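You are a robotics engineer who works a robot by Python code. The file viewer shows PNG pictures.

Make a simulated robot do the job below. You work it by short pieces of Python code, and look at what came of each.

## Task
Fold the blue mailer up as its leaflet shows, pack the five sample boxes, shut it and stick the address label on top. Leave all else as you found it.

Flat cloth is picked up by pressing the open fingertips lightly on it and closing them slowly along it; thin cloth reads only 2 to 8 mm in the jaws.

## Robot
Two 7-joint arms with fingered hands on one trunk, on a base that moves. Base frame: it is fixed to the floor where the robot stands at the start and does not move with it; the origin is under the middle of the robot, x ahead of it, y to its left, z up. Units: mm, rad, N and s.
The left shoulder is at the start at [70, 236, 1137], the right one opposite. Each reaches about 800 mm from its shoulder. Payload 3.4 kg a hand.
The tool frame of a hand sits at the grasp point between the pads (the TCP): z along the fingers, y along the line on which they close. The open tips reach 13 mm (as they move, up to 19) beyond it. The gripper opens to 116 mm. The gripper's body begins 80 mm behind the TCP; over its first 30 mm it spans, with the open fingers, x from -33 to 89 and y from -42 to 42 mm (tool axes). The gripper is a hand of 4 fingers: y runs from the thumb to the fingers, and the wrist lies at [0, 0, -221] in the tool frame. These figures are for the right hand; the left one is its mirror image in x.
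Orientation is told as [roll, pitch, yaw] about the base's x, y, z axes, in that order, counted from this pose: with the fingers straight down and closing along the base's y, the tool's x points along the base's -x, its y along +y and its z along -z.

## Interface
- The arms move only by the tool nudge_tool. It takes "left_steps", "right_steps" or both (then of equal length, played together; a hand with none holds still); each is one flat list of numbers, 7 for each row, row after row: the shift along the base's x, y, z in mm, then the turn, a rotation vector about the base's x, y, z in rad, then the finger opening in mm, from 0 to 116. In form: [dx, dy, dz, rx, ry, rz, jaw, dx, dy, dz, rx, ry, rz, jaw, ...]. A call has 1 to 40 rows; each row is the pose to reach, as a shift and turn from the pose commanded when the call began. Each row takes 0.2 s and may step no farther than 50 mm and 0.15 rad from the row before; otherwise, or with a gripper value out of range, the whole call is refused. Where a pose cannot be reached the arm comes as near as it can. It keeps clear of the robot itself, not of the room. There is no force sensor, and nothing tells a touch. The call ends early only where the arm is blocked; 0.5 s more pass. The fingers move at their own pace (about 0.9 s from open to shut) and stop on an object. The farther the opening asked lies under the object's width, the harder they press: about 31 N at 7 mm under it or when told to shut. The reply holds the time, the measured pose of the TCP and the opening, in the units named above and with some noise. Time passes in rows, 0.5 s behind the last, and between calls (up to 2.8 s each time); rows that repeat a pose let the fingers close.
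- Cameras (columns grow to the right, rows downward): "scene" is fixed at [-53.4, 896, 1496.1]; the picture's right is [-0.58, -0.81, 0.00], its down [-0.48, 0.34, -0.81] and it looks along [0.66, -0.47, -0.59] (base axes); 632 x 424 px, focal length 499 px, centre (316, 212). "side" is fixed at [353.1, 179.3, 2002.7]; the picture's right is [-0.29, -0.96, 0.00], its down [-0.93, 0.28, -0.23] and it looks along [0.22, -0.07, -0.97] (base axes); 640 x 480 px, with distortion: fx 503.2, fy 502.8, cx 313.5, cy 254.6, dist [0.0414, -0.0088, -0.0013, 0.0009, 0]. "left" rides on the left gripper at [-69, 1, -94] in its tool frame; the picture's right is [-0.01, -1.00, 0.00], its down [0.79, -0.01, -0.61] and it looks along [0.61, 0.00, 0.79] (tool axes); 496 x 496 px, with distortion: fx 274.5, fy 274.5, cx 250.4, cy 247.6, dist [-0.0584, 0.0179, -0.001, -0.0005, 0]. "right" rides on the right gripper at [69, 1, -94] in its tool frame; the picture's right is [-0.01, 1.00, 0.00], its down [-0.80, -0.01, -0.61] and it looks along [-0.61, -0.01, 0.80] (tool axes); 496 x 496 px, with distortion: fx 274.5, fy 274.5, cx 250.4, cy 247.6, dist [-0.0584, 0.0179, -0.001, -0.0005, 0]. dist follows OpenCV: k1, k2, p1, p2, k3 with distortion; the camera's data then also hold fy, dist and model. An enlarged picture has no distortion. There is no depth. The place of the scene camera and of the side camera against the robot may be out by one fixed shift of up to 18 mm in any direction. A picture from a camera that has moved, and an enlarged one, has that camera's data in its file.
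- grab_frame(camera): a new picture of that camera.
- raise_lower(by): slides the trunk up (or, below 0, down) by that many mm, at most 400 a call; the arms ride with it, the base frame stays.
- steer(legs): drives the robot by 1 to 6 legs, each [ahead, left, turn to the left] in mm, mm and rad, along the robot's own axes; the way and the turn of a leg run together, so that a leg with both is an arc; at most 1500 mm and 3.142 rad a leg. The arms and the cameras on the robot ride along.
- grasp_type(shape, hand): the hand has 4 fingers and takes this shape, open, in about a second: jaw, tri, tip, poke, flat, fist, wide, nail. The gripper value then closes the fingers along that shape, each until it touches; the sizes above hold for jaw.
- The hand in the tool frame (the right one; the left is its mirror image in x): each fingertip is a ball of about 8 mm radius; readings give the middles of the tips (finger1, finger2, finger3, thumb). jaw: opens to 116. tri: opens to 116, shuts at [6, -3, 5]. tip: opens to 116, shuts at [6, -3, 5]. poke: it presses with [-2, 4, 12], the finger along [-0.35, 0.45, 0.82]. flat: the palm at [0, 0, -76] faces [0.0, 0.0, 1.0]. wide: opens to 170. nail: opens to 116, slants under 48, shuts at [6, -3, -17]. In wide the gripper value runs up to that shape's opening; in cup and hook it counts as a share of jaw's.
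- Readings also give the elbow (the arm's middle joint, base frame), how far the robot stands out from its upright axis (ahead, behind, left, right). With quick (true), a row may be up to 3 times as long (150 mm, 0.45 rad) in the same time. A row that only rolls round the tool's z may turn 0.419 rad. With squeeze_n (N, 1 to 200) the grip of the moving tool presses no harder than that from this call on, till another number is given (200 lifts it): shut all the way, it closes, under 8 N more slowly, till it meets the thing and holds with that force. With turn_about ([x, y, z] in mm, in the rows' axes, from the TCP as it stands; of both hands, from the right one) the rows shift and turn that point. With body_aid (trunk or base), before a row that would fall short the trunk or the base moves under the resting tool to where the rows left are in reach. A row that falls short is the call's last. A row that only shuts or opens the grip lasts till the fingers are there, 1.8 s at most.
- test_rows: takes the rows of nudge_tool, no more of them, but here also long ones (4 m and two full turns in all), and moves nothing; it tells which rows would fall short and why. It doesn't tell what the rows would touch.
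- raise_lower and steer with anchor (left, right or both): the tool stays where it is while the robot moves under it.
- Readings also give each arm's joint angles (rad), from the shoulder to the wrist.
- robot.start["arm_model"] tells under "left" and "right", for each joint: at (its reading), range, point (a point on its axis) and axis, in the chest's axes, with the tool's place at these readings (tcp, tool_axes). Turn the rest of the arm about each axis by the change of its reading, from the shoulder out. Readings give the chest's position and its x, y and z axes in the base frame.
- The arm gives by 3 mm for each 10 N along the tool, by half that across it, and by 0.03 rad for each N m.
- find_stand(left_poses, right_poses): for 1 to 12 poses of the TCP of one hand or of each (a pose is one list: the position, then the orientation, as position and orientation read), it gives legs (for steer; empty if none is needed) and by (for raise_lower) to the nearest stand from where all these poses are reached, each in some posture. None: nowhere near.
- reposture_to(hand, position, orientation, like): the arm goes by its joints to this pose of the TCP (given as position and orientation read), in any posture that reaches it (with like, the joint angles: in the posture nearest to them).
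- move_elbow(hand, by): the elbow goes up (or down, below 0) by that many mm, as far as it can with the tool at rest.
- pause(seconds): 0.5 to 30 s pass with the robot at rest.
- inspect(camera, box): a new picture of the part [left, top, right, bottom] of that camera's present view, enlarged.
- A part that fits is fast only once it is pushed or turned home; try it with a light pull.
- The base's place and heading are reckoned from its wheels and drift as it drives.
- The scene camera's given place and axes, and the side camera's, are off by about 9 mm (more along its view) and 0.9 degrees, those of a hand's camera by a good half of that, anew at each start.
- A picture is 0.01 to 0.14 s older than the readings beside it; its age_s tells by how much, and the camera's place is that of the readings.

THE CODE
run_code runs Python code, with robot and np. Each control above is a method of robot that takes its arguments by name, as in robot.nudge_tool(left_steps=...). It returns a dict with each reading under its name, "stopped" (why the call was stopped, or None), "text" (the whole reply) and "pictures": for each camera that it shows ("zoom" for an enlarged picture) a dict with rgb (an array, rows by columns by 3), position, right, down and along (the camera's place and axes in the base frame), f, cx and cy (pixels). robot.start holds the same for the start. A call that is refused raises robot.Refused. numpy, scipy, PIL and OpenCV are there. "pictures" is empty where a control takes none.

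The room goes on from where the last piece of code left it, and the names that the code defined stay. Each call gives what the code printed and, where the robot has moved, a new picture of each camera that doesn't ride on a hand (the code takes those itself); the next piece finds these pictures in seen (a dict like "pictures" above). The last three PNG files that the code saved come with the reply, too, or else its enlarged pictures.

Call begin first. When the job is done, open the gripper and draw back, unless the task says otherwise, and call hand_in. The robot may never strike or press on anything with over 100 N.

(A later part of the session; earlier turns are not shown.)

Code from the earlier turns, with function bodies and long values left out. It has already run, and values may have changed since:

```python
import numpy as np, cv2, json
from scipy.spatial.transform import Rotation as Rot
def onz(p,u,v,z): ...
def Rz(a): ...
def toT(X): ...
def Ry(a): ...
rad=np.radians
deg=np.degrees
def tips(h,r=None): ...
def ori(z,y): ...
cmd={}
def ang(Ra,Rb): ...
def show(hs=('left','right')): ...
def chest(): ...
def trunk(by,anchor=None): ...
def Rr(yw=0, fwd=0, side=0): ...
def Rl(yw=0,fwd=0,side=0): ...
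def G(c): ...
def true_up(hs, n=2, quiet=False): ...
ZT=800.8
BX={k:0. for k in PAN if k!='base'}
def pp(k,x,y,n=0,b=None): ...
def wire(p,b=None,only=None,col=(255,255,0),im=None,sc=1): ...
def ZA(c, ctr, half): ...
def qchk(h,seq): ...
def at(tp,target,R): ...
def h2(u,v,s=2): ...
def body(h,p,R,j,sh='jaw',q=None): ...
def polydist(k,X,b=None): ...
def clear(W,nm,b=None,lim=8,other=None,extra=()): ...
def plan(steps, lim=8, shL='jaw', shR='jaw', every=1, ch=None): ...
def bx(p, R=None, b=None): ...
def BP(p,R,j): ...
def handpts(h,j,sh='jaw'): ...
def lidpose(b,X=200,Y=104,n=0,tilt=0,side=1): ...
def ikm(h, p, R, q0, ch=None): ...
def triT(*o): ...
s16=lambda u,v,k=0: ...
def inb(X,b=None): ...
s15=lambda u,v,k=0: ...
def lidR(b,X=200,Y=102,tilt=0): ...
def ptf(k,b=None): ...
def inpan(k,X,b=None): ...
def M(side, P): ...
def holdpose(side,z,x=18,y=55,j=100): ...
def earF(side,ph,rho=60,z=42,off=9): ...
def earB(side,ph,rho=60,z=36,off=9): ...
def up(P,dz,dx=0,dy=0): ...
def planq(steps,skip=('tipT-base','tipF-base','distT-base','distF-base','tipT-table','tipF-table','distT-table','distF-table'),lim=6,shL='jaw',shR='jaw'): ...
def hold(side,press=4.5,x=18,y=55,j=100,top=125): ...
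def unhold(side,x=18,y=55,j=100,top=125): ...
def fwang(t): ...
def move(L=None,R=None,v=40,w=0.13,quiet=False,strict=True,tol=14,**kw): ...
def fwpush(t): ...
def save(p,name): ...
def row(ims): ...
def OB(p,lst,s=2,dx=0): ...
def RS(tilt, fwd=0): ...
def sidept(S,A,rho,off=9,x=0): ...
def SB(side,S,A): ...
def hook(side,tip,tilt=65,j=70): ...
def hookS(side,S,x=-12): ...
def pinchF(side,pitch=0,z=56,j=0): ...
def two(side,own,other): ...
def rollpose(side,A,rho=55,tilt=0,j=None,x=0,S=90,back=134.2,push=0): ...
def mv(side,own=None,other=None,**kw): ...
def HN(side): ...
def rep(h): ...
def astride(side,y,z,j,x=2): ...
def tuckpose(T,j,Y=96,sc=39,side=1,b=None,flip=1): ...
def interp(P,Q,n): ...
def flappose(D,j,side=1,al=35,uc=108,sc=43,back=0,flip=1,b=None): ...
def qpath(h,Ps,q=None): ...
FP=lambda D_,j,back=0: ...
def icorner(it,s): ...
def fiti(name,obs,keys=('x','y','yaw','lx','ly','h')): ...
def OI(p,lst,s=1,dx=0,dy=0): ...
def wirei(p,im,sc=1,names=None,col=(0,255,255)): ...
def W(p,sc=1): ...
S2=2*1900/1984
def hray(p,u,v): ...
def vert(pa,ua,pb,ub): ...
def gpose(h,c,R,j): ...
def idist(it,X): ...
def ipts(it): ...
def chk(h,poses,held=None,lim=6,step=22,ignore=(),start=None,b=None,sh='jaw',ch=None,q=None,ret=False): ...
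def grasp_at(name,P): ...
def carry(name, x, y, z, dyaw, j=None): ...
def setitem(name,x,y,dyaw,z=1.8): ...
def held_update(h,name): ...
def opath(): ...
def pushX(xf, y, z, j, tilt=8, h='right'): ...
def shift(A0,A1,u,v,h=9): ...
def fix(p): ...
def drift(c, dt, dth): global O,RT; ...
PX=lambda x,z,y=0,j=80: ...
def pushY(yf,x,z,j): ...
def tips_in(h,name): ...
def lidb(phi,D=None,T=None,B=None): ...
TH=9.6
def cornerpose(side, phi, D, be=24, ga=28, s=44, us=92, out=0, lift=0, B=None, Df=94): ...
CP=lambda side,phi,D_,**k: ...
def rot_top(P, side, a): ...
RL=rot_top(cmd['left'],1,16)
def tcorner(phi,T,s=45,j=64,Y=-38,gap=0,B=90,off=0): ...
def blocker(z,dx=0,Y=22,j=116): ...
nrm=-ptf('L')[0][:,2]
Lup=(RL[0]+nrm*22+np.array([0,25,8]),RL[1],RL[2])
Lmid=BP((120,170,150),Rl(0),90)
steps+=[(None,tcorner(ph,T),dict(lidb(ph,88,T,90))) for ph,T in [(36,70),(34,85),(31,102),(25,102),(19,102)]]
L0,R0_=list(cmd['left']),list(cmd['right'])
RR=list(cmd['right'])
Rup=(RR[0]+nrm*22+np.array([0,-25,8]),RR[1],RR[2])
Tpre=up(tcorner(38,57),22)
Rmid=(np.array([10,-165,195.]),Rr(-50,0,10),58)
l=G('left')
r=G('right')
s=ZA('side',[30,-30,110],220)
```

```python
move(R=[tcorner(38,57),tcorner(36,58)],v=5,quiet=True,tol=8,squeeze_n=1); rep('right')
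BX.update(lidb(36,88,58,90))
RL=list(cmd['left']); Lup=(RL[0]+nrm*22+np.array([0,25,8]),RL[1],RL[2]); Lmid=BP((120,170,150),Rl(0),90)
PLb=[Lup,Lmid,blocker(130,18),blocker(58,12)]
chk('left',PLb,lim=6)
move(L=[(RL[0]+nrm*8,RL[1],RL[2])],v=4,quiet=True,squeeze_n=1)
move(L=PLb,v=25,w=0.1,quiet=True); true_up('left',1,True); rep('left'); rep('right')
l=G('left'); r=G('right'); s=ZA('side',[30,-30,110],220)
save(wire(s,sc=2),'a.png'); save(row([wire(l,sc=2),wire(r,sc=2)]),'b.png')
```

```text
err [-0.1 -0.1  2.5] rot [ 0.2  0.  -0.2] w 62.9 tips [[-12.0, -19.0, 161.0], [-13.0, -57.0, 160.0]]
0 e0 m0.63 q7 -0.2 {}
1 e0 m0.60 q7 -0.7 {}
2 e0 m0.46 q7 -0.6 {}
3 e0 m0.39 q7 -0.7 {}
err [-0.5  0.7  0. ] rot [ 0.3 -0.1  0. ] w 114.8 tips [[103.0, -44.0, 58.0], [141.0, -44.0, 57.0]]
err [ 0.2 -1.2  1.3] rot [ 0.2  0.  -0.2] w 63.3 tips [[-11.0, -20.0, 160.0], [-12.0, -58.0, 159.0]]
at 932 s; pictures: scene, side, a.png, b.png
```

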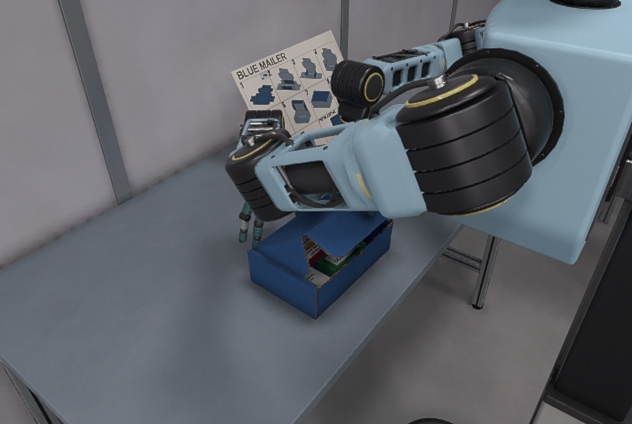

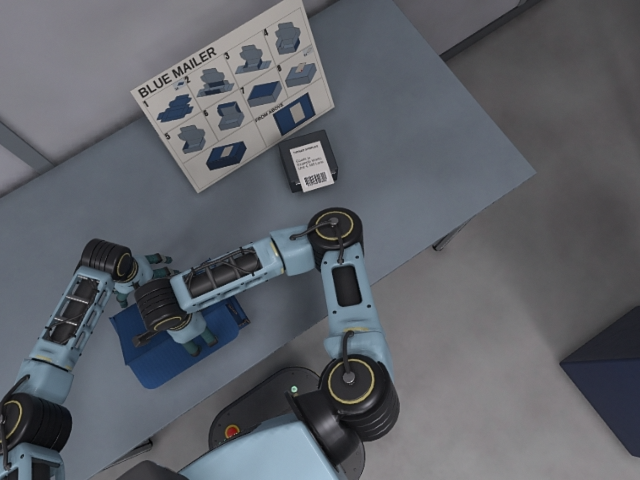

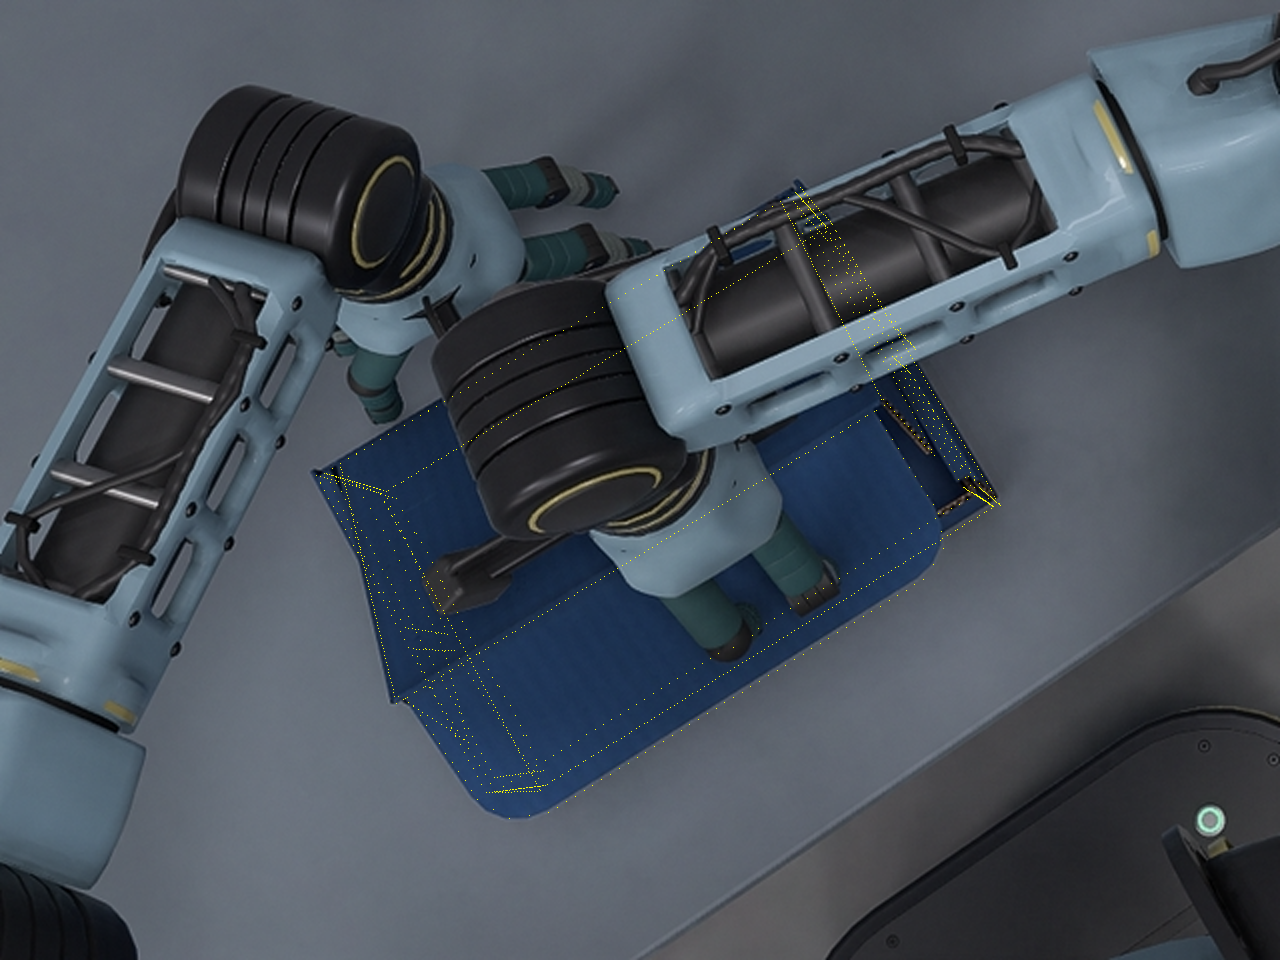

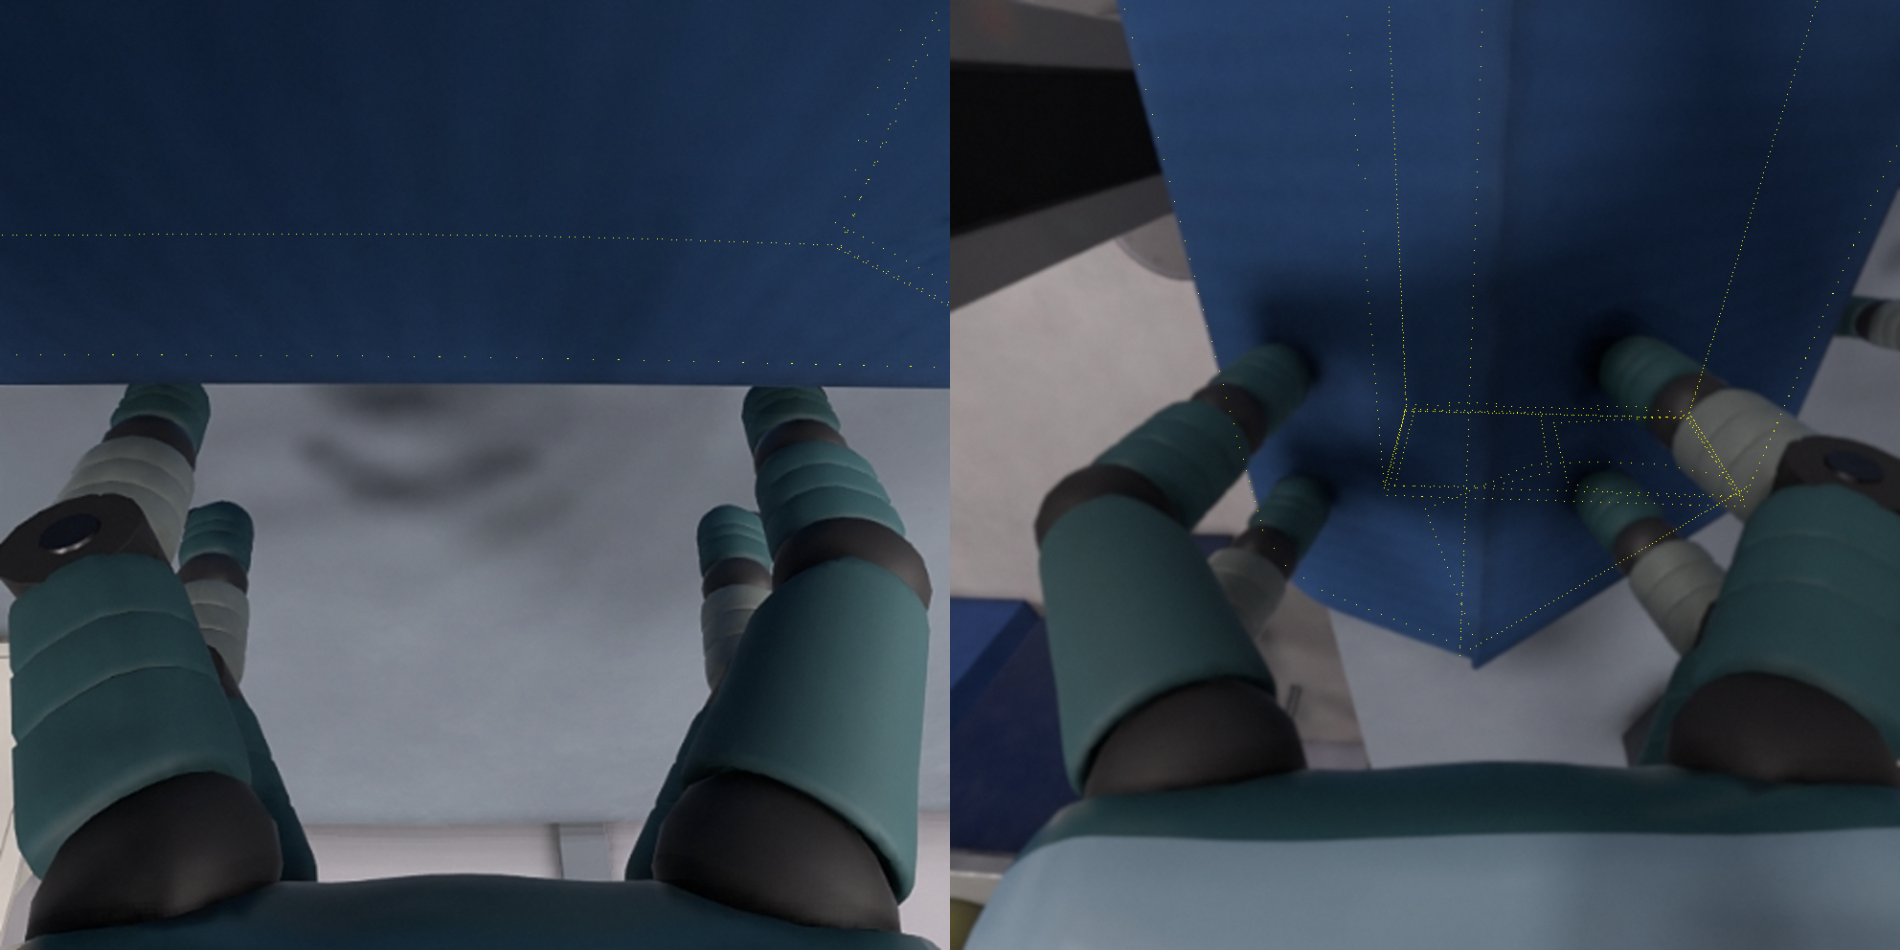

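```python
for u in (100,480,850): print(inb(toT(onz(l,*h2(u,385,S2),ZT+80))).round(1))
print(inb(tips('left')).round(1))
c=ZA('scene',[0,0,100],150); save(wire(c,sc=2),'a.png')
```

```text
[ 86.  -39.5  80. ]
[85.4 22.8 80. ]
[84.2 83.2 80. ]
[[102.8 -43.7  58.3]
 [141.2 -43.8  57.4]
 [141.   88.9  59.2]
 [102.8  88.6  58.7]]
at 932 s; pictures: a.png
```

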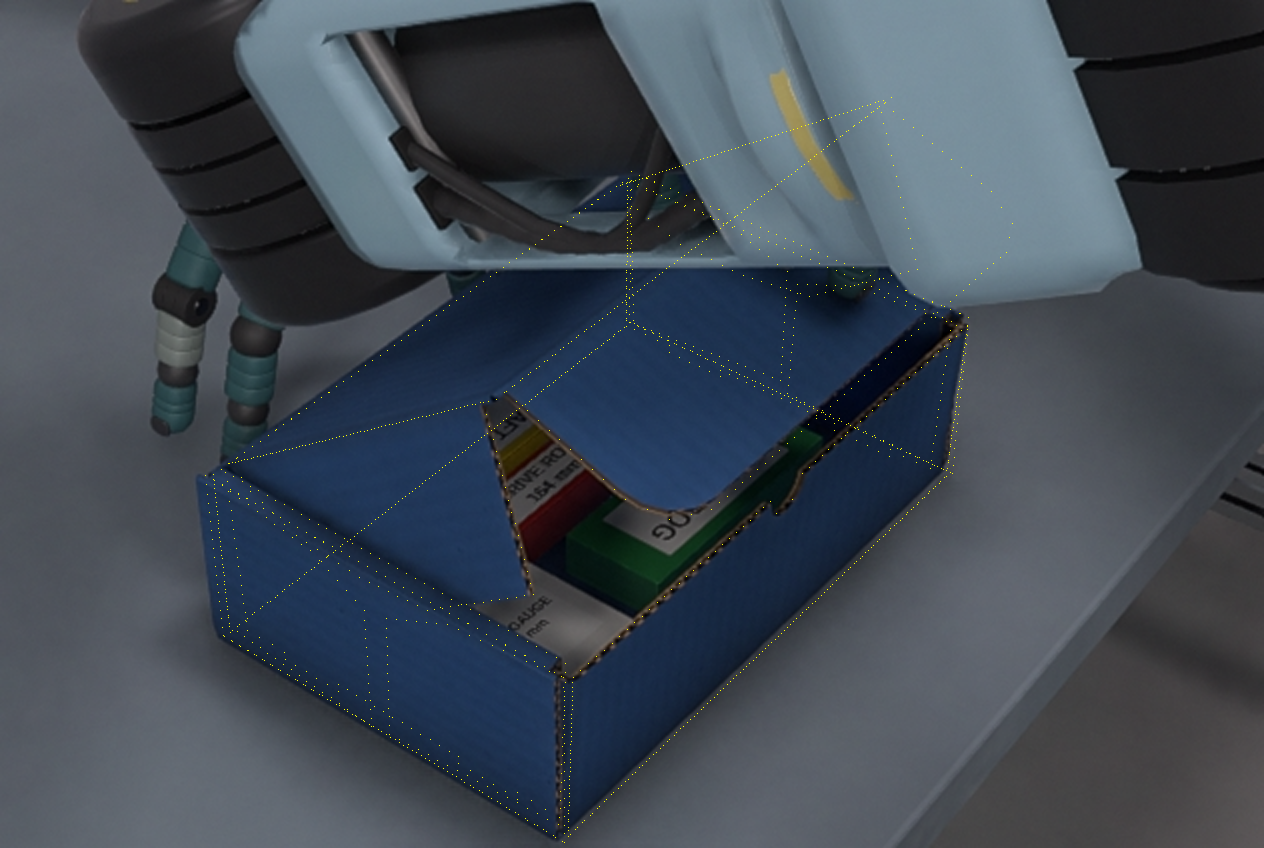

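```python
BX['x']+=1.2
move(L=[blocker(58,3.0)],v=3,quiet=True); rep('left')
st=[(36,62),(35.5,67),(35,72),(34.5,77),(34,82),(33,88)]
move(R=[tcorner(p,T) for p,T in st],v=5,w=0.04,quiet=True,tol=8,squeeze_n=1); rep('right'); rep('left')
BX.update(lidb(33,88,88,90))
c=ZA('scene',[0,0,100],150); r=G('right'); s=ZA('side',[0,-30,110],160)
save(wire(c,sc=2),'a.png'); save(row([wire(s,sc=2),wire(r,sc=2)]),'b.png')
```

```text
err [0.4 0.6 1.6] rot [ 0.3 -0.1  0. ] w 114.8 tips [[95.0, -44.0, 60.0], [133.0, -44.0, 59.0]]
err [-0.7 -2.1  1.1] rot [ 0.3  0.1 -0.4] w 64.7 tips [[-8.0, -21.0, 147.0], [-8.0, -59.0, 146.0]]
err [-0.2  0.1  1. ] rot [ 0.2 -0.1  0. ] w 114.8 tips [[94.0, -44.0, 59.0], [133.0, -44.0, 59.0]]
at 936 s; pictures: scene, side, a.png, b.png
```

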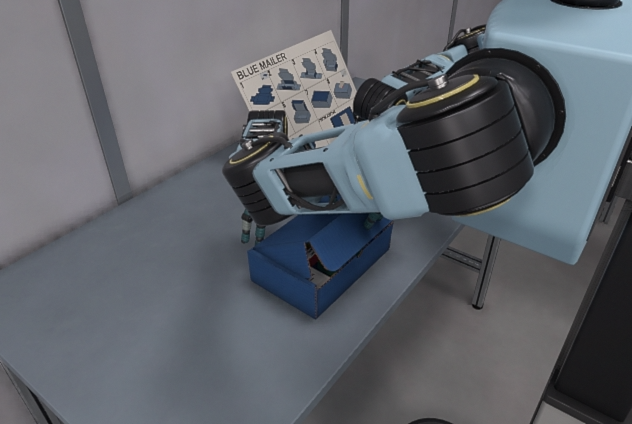

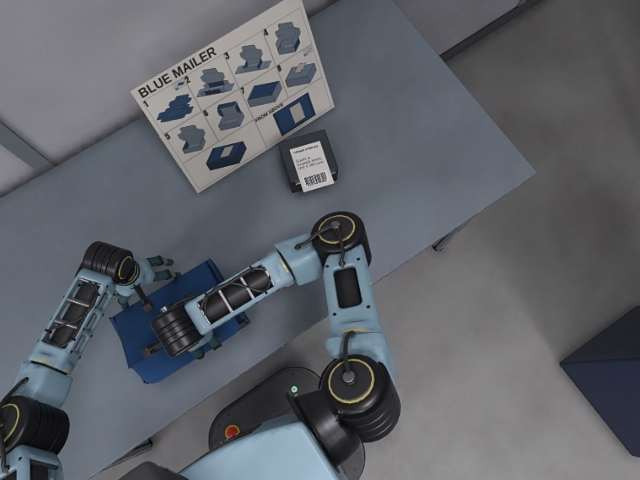

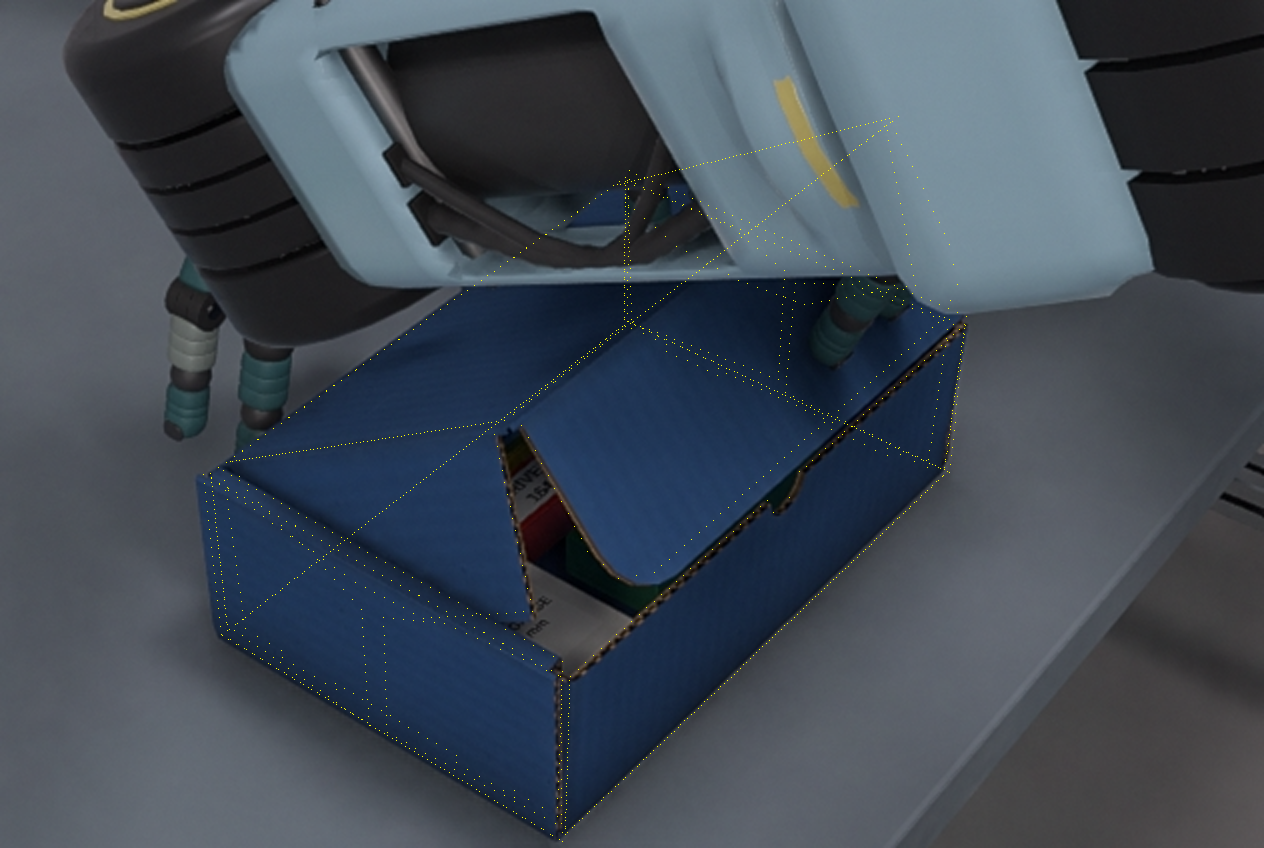

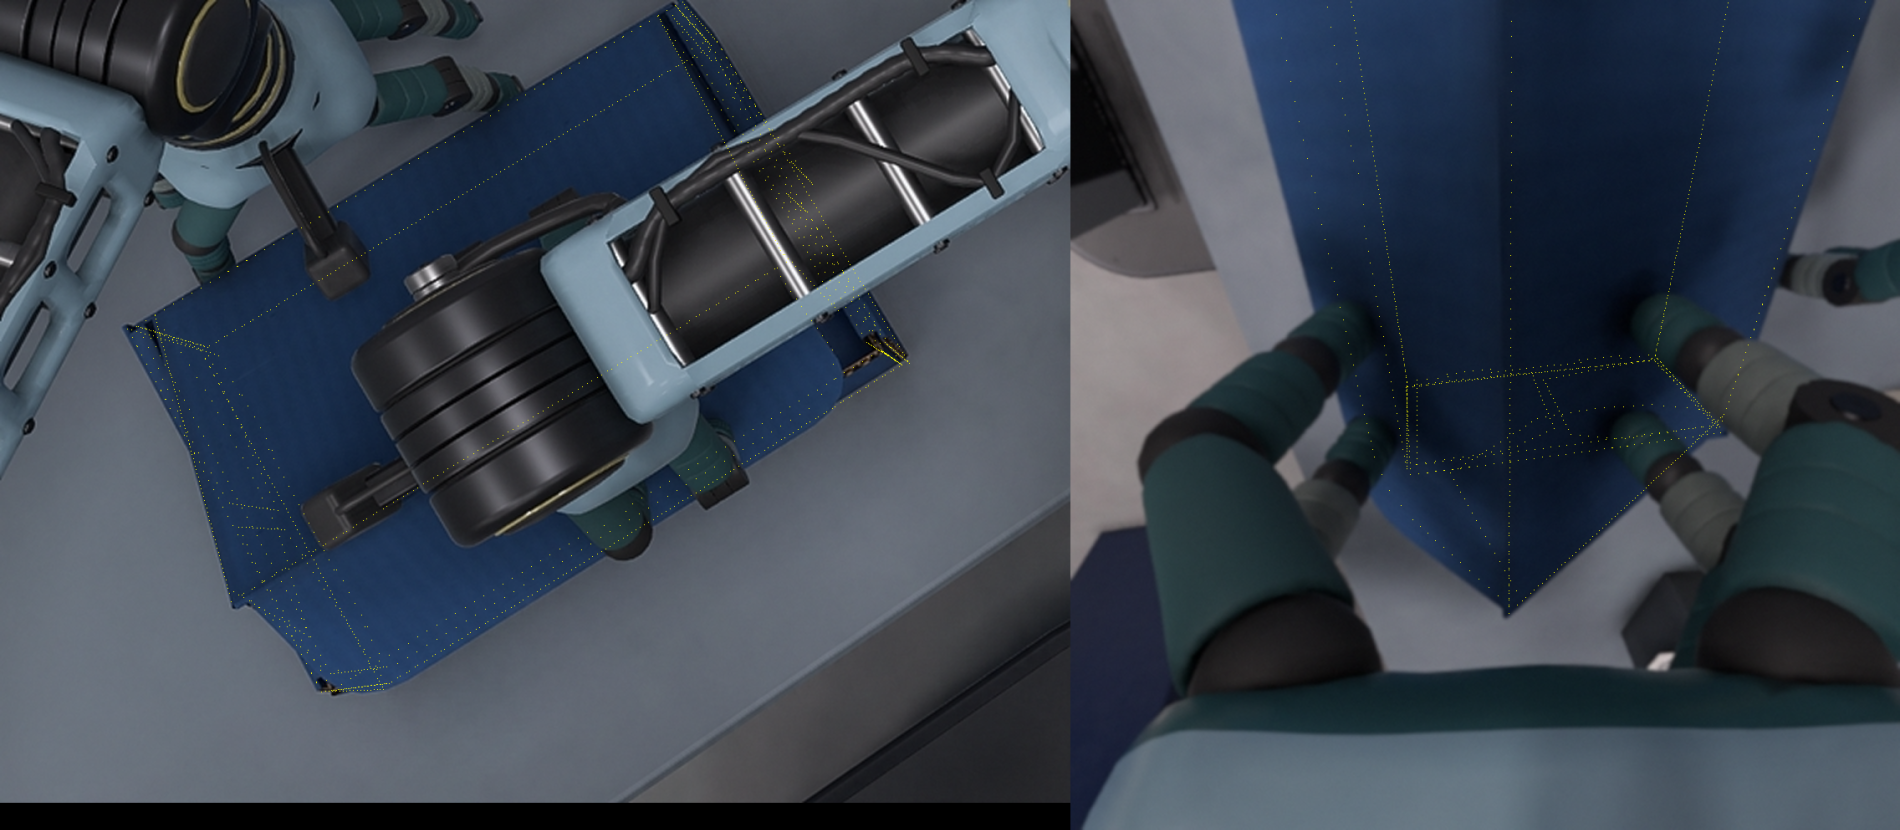

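```python
st=[(33,92),(32.5,96),(32,100),(31.5,104)]
move(R=[tcorner(p,T) for p,T in st],v=5,w=0.04,quiet=True,tol=8,squeeze_n=1); rep('right'); rep('left')
BX.update(lidb(31,88,100,90))
c=ZA('scene',[-20,30,100],100); r=G('right'); s=ZA('side',[-20,-30,100],150)
save(wire(c,sc=2),'a.png'); save(wire(s,sc=2),'b.png')
```

```text
err [-2.5 -0.9  3.2] rot [ 0.4  0.3 -0.3] w 64.9 tips [[-2.0, -20.0, 141.0], [-2.0, -58.0, 140.0]]
err [-0.3  0.1  1.1] rot [ 0.2 -0.1  0. ] w 114.8 tips [[94.0, -44.0, 60.0], [132.0, -44.0, 59.0]]
at 937 s; pictures: scene, side, a.png, b.png
```

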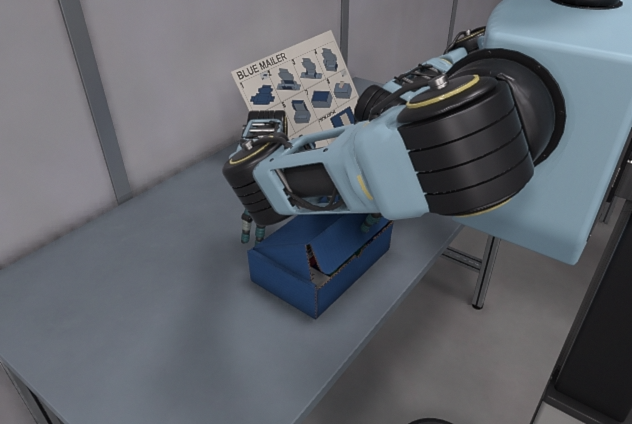

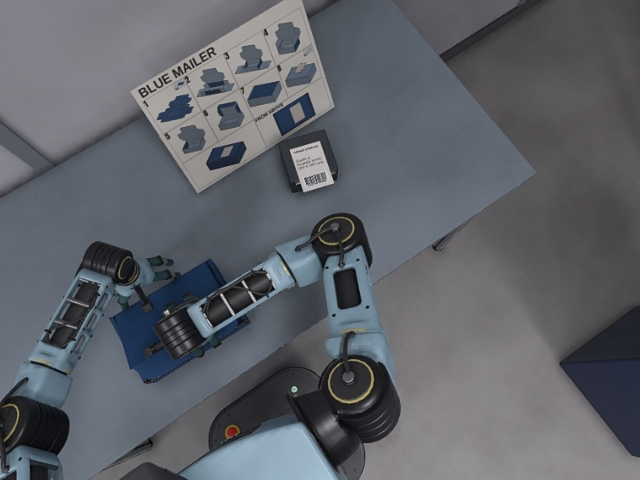

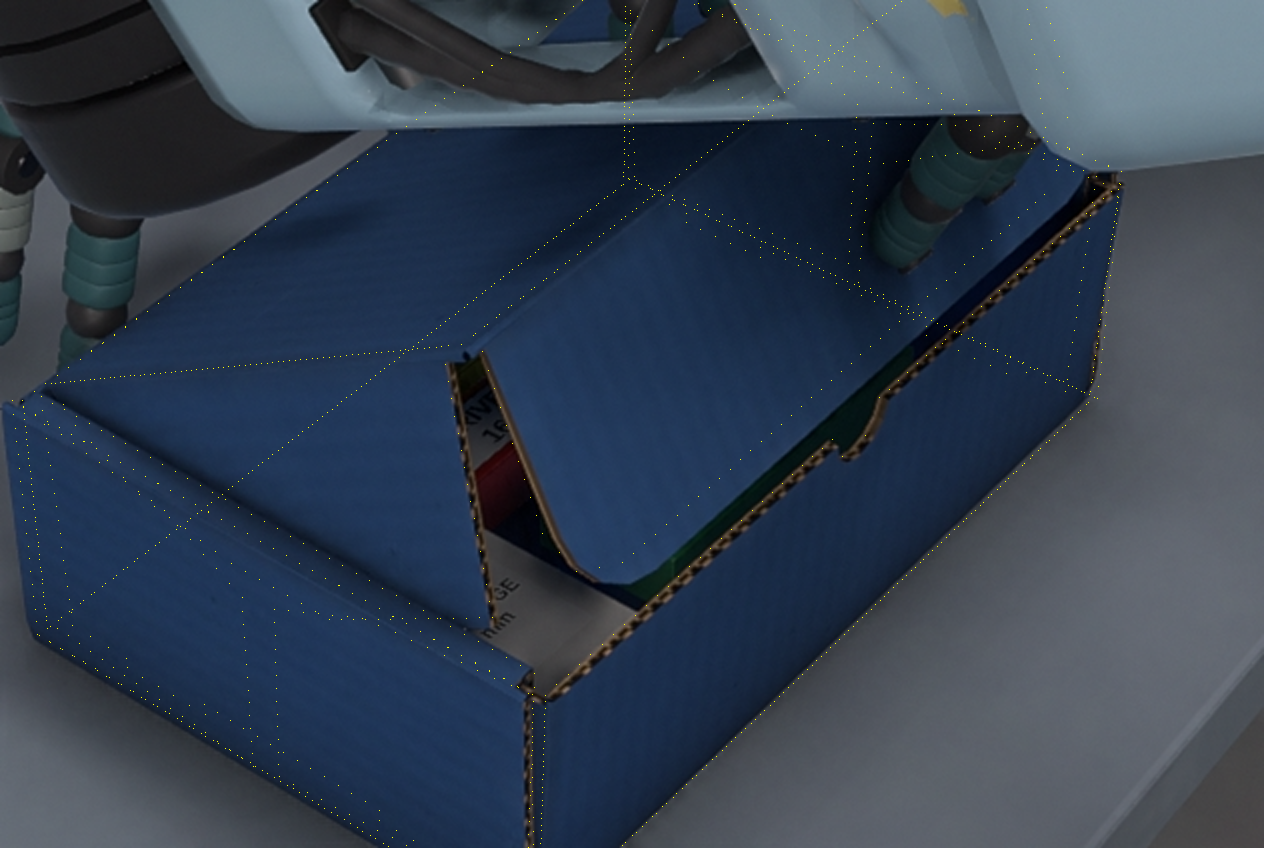

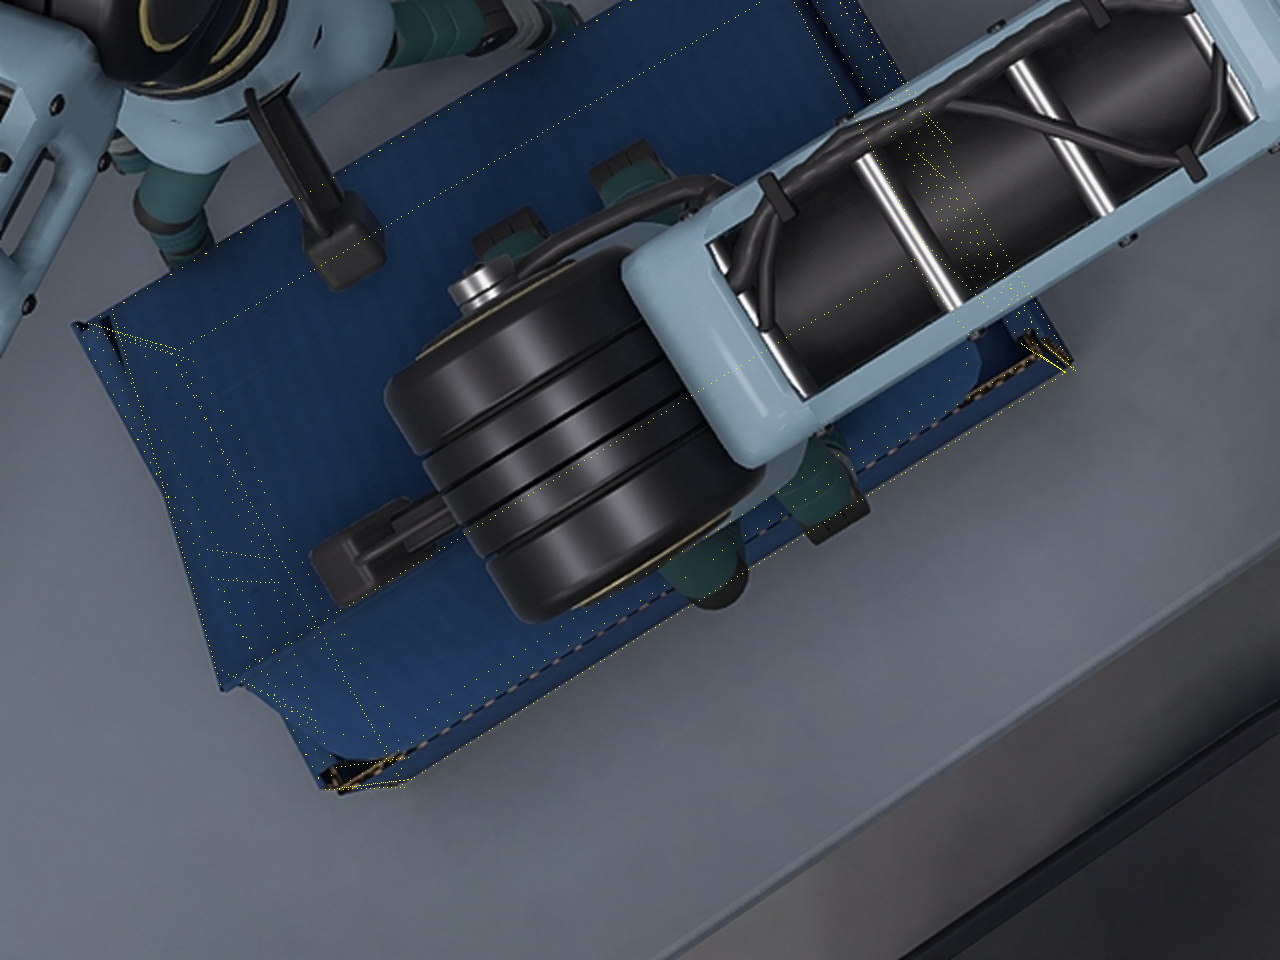

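```python
move(R=[tcorner(31,107,off=-1),tcorner(30.5,109,off=-2)],v=3,w=0.04,quiet=True,tol=9,squeeze_n=1); rep('right'); rep('left')
BX.update(lidb(30,88,102,90))
c=ZA('scene',[-20,30,100],100); r=G('right'); s=ZA('side',[-20,-30,100],150)
save(wire(c,sc=2),'a.png'); save(wire(s,sc=2),'b.png')
```

```text
err [-2.3 -1.   0.6] rot [ 0.4  0.3 -0.3] w 65.3 tips [[3.0, -20.0, 133.0], [3.0, -58.0, 132.0]]
err [-0.4  0.   1.1] rot [ 0.3 -0.1  0. ] w 114.8 tips [[94.0, -44.0, 59.0], [132.0, -44.0, 59.0]]
at 938 s; pictures: scene, side, a.png, b.png
```

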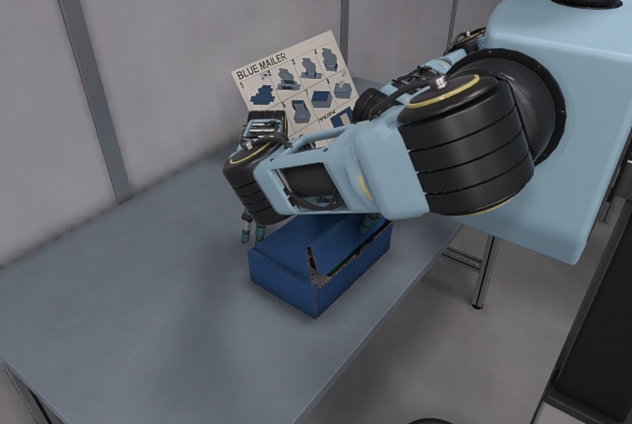

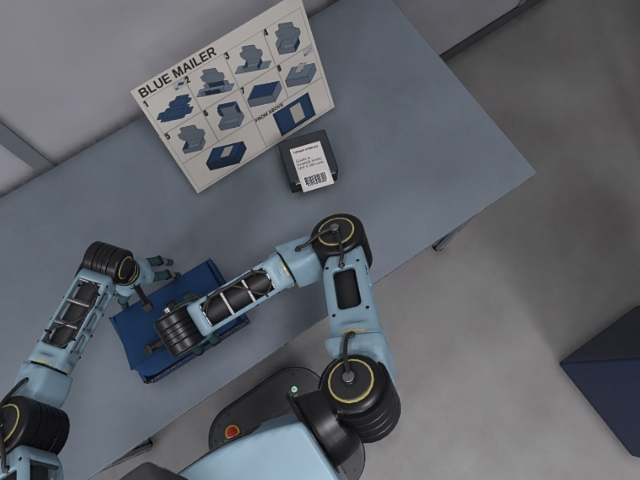

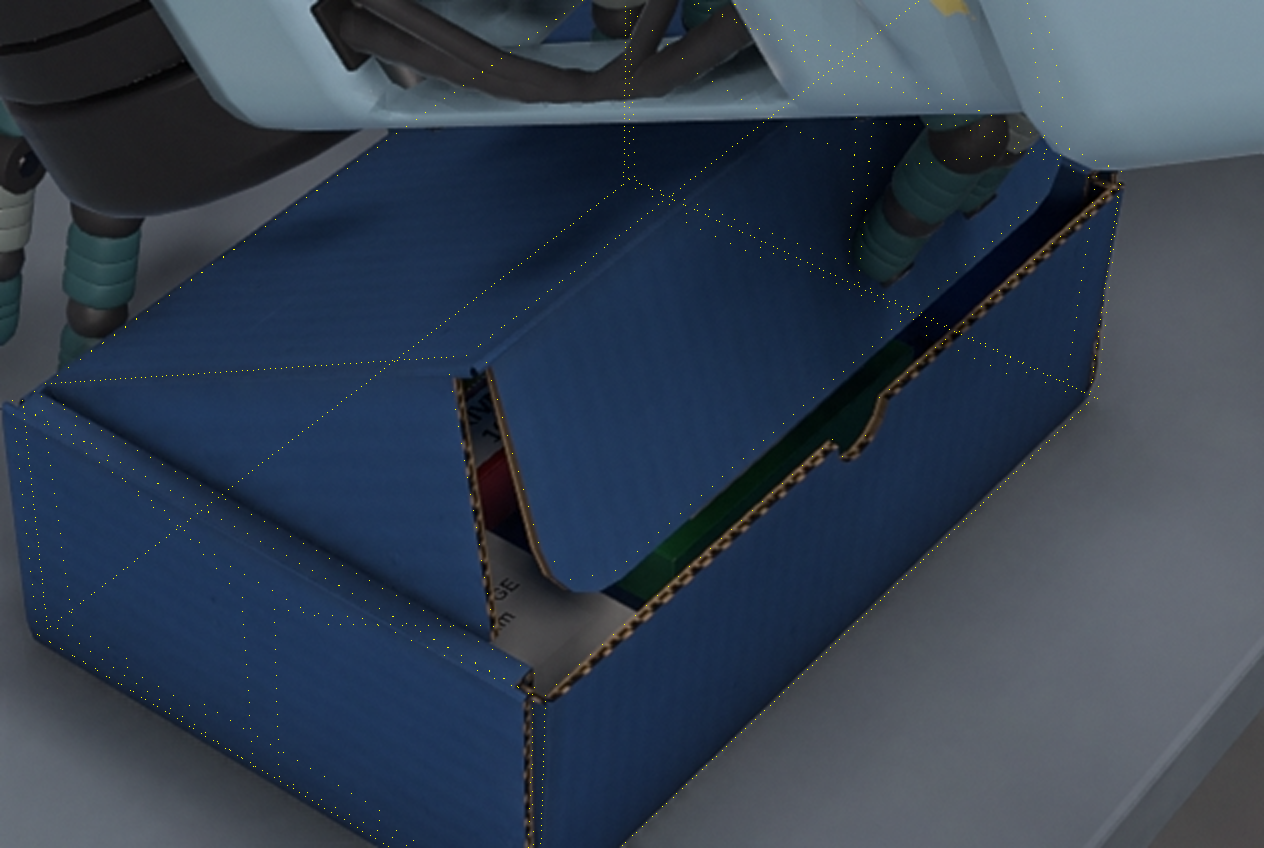

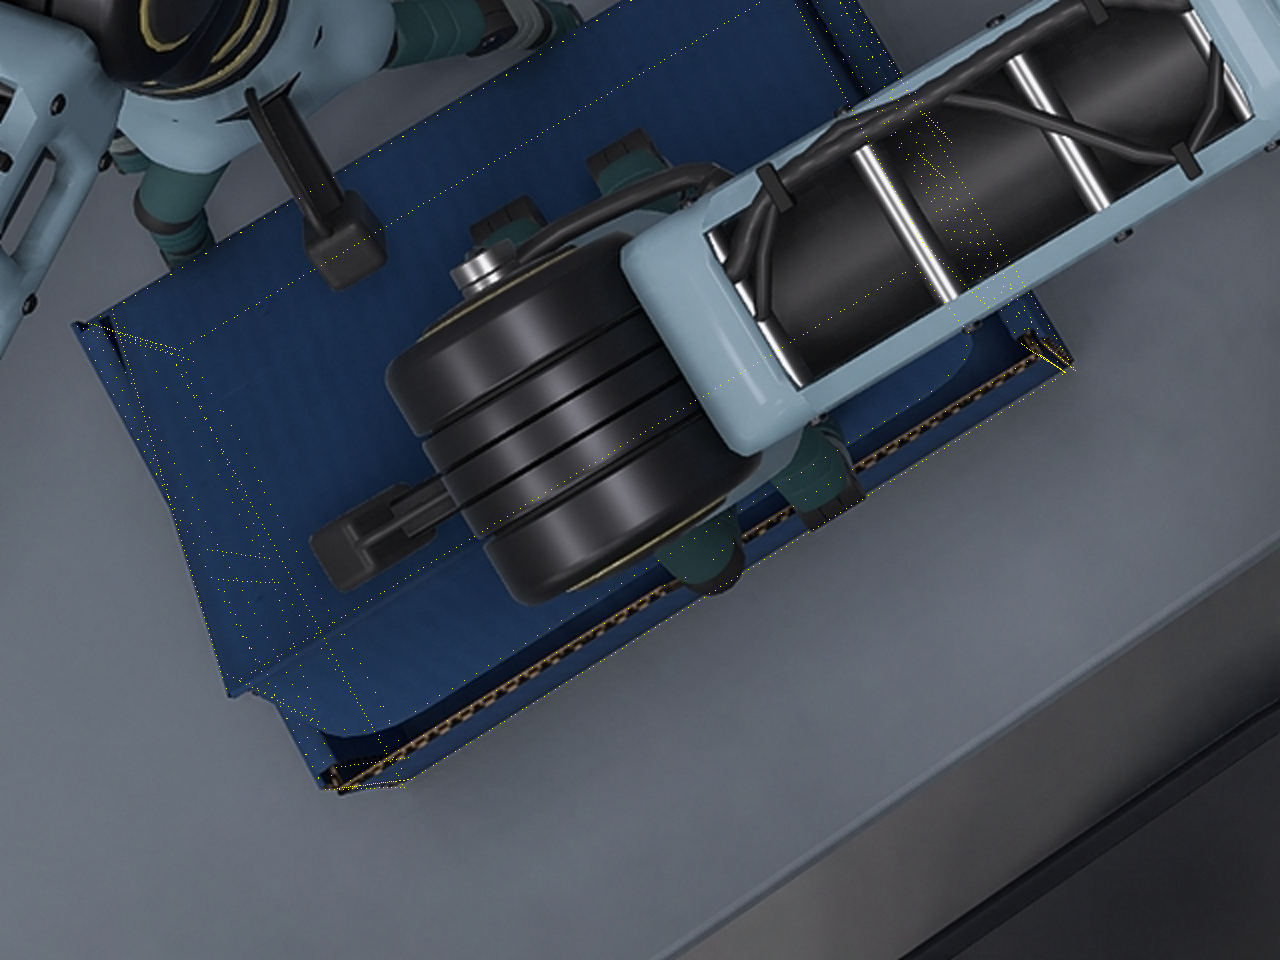

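```python
move(R=[tcorner(p,108,off=-2) for p in (29,27.5,26,24.5,23,21.5)],v=5,w=0.04,quiet=True,tol=9,squeeze_n=1); rep('right'); rep('left')
BX.update(lidb(20,88,101,90))
c=ZA('scene',[-20,30,100],100); r=G('right'); s=ZA('side',[-20,-30,100],150)
save(wire(c,sc=2),'a.png'); save(wire(s,sc=2),'b.png'); show()
```

```text
err [-1.  -0.8  0.4] rot [ 0.3  0.1 -0.1] w 64.9 tips [[-4.0, -20.0, 121.0], [-4.0, -58.0, 120.0]]
err [-0.4  0.   1.1] rot [ 0.3 -0.1  0. ] w 114.8 tips [[94.0, -44.0, 59.0], [132.0, -44.0, 59.0]]
left p [150.9 -11.5  63.8] err [-0.4  0.   1.1] rot [ 0.3 -0.1  0. ] w 114.8 q [ 1.06  0.02 -1.43  0.92  1.08 -1.36 -0.7 ] elb [-51. 205. 363.]
right p [ -5.4 -67.  111. ] err [-1.  -0.8  0.4] rot [ 0.3  0.1 -0.1] w 64.9 q [ 0.95  0.57 -1.65  2.16  0.52 -1.56  1.67] elb [ -99. -367.  345.]
at 940 s; pictures: scene, side, a.png, b.png
```

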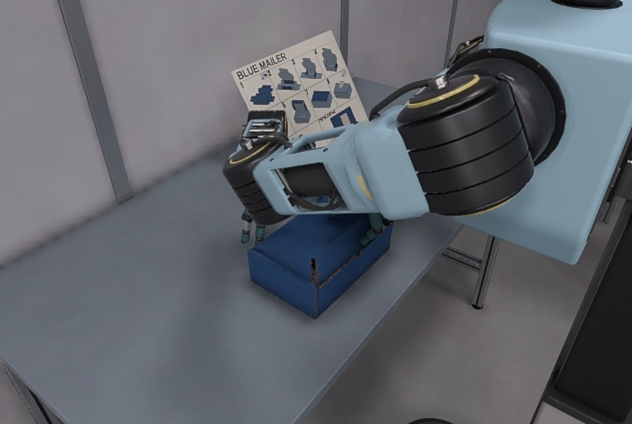

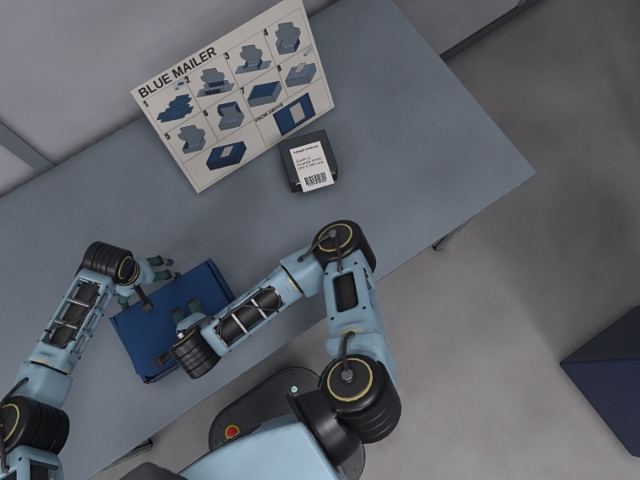

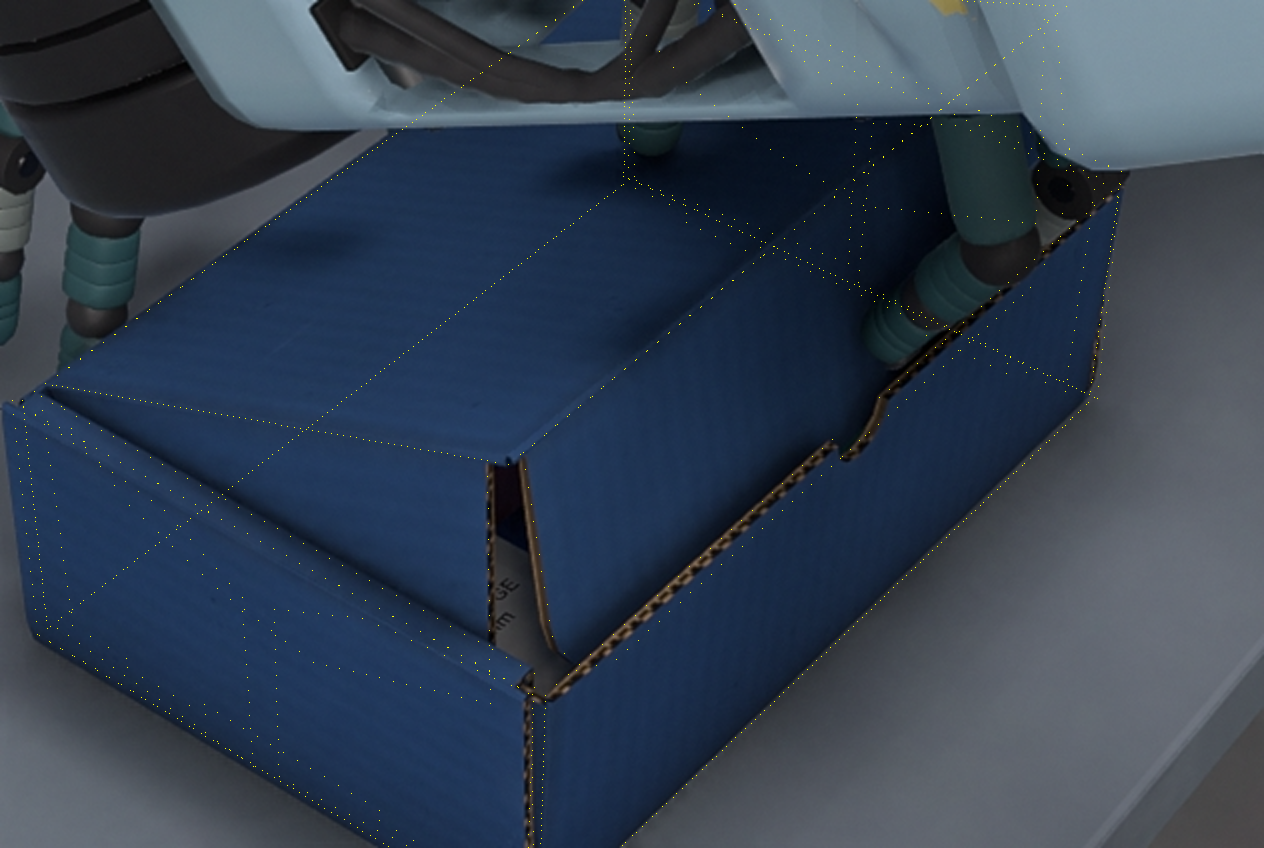

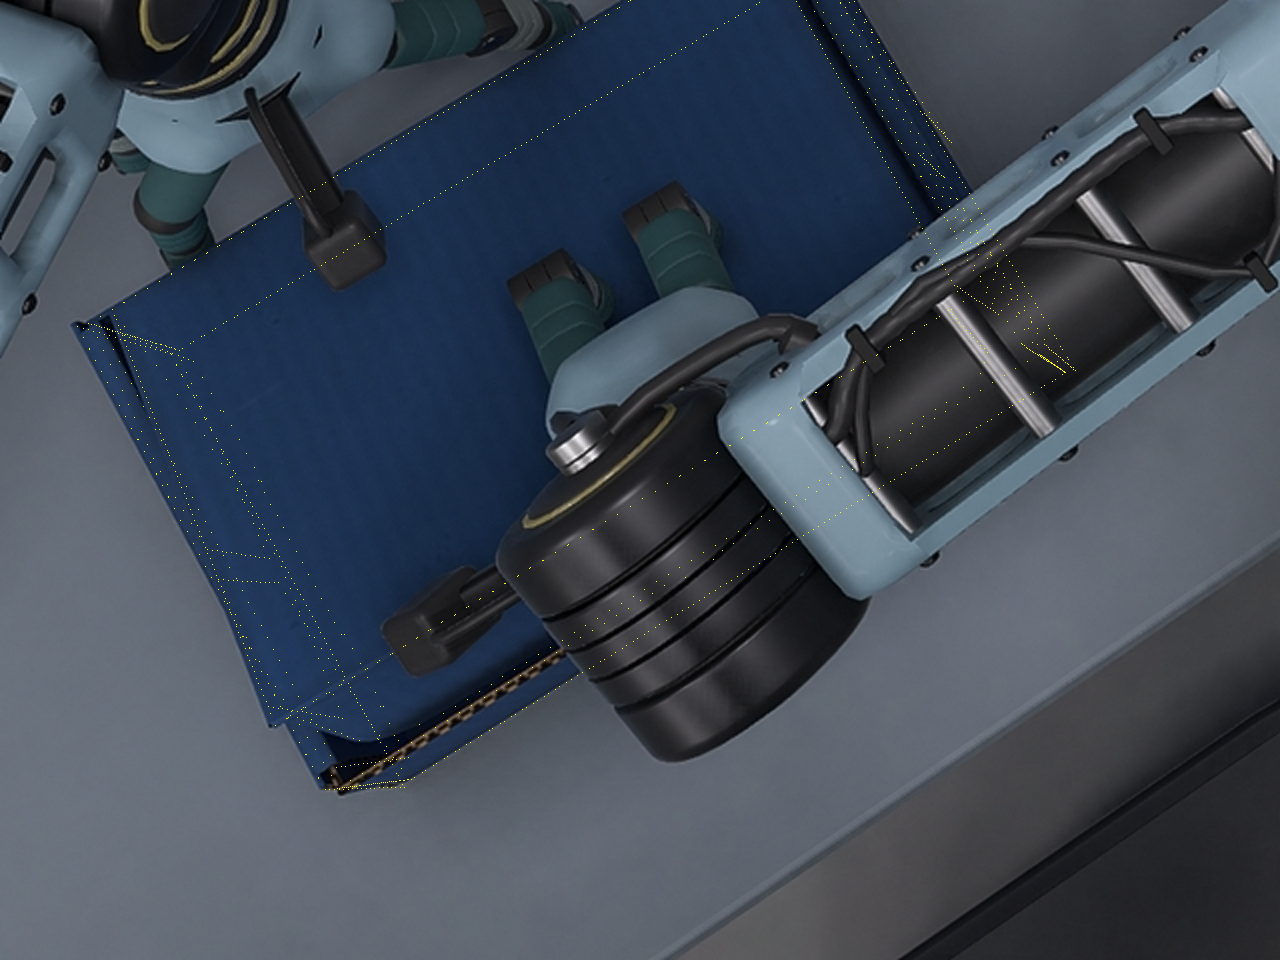

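```python
P=list(cmd['right']); tt=P[0]+P[1]@np.array([0,P[2]/2+8,4.7]); b=lidb(21.5,B=90); print(inpan('L',tt,b)-[158.5,0,0]); ut=inpan('L',tt,b)[0]-158.5
y0=inb(P[1][:,1]+[BX['x'],BX['y'],0]); a0=deg(np.arctan2(y0[2],y0[0])); print(a0)
def lidpress(phi,a,u=ut,Y=-38,j=64,n=-TH):
    b=lidb(phi,B=90); R=Rz(rad(BX['yaw']))@Ry(rad(-a))@Rr(-90)
    return (at((0,j/2+8,4.7),pp('L',158.5+u,Y,n,b),R),R,j)
Q=lidpress(21.5,a0); print((Q[0]-P[0]).round(2),ang(Q[1],P[1]))
st=[(21,a0-3),(20.5,a0-7),(20,a0-12),(19,a0-18),(18,a0-24),(16,a0-30),(14,-12),(12,-12),(10,-12),(8,-12),(6,-12)]
planq([(None,lidpress(p,a),dict(L=90-p,T=93)) for p,a in st[::2]],lim=6,skip=('tipT-B','distT-B','tipF-B','distF-B','distT-L','distF-L'))
```

```text
[ 92.988 -38.     -9.6  ]
21.682616424188634
[-0. -0. -0.] 1.3115242480730405e-15
0 r {'L': 69, 'T': 93} e0 m0.39 q7 1.8 {'tipF-L': 1.0, 'tipT-T': -8.0, 'distT-T': -2.0}
1 r {'L': 70, 'T': 93} e0 m0.45 q7 1.7 {'tipF-L': 1.0, 'tipT-T': -3.0, 'distT-T': 4.0}
2 r {'L': 72, 'T': 93} e0 m0.58 q7 1.5 {'tipF-L': 1.0, 'tipT-T': 4.0}
3 l {'L': 76, 'T': 93}  {'cam-other distF': 17.0, 'cam-other proxF': 18.0}
3 r {'L': 76, 'T': 93} e0 m0.60 q7 1.3 {'tipF-L': 1.0}
4 r {'L': 80, 'T': 93} e0 m0.61 q7 1.3 {'tipF-L': 1.0}
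5 r {'L': 84, 'T': 93} e0 m0.62 q7 1.3 {'tipF-L': 1.0}
at 940 s; pictures: none, as the robot has not moved
```

```python
move(R=[lidpress(p,a) for p,a in st],v=6,w=0.06,quiet=True,tol=8,squeeze_n=1); rep('right'); rep('left')
BX.update(lidb(6,88,90,90))
c=ZA('scene',[-10,20,80],120); s=ZA('side',[20,-30,80],160)
save(wire(c,sc=2),'a.png'); save(wire(s,sc=2),'b.png')
```

```text
err [ 1.9 -0.6  2.5] rot [ 0.2 -0.3 -0.2] w 63.1 tips [[-10.0, -19.0, 100.0], [-9.0, -58.0, 101.0]]
err [0.2 0.1 0.8] rot [ 0.2 -0.1  0. ] w 114.8 tips [[94.0, -44.0, 59.0], [133.0, -44.0, 58.0]]
at 943 s; pictures: scene, side, a.png, b.png
```

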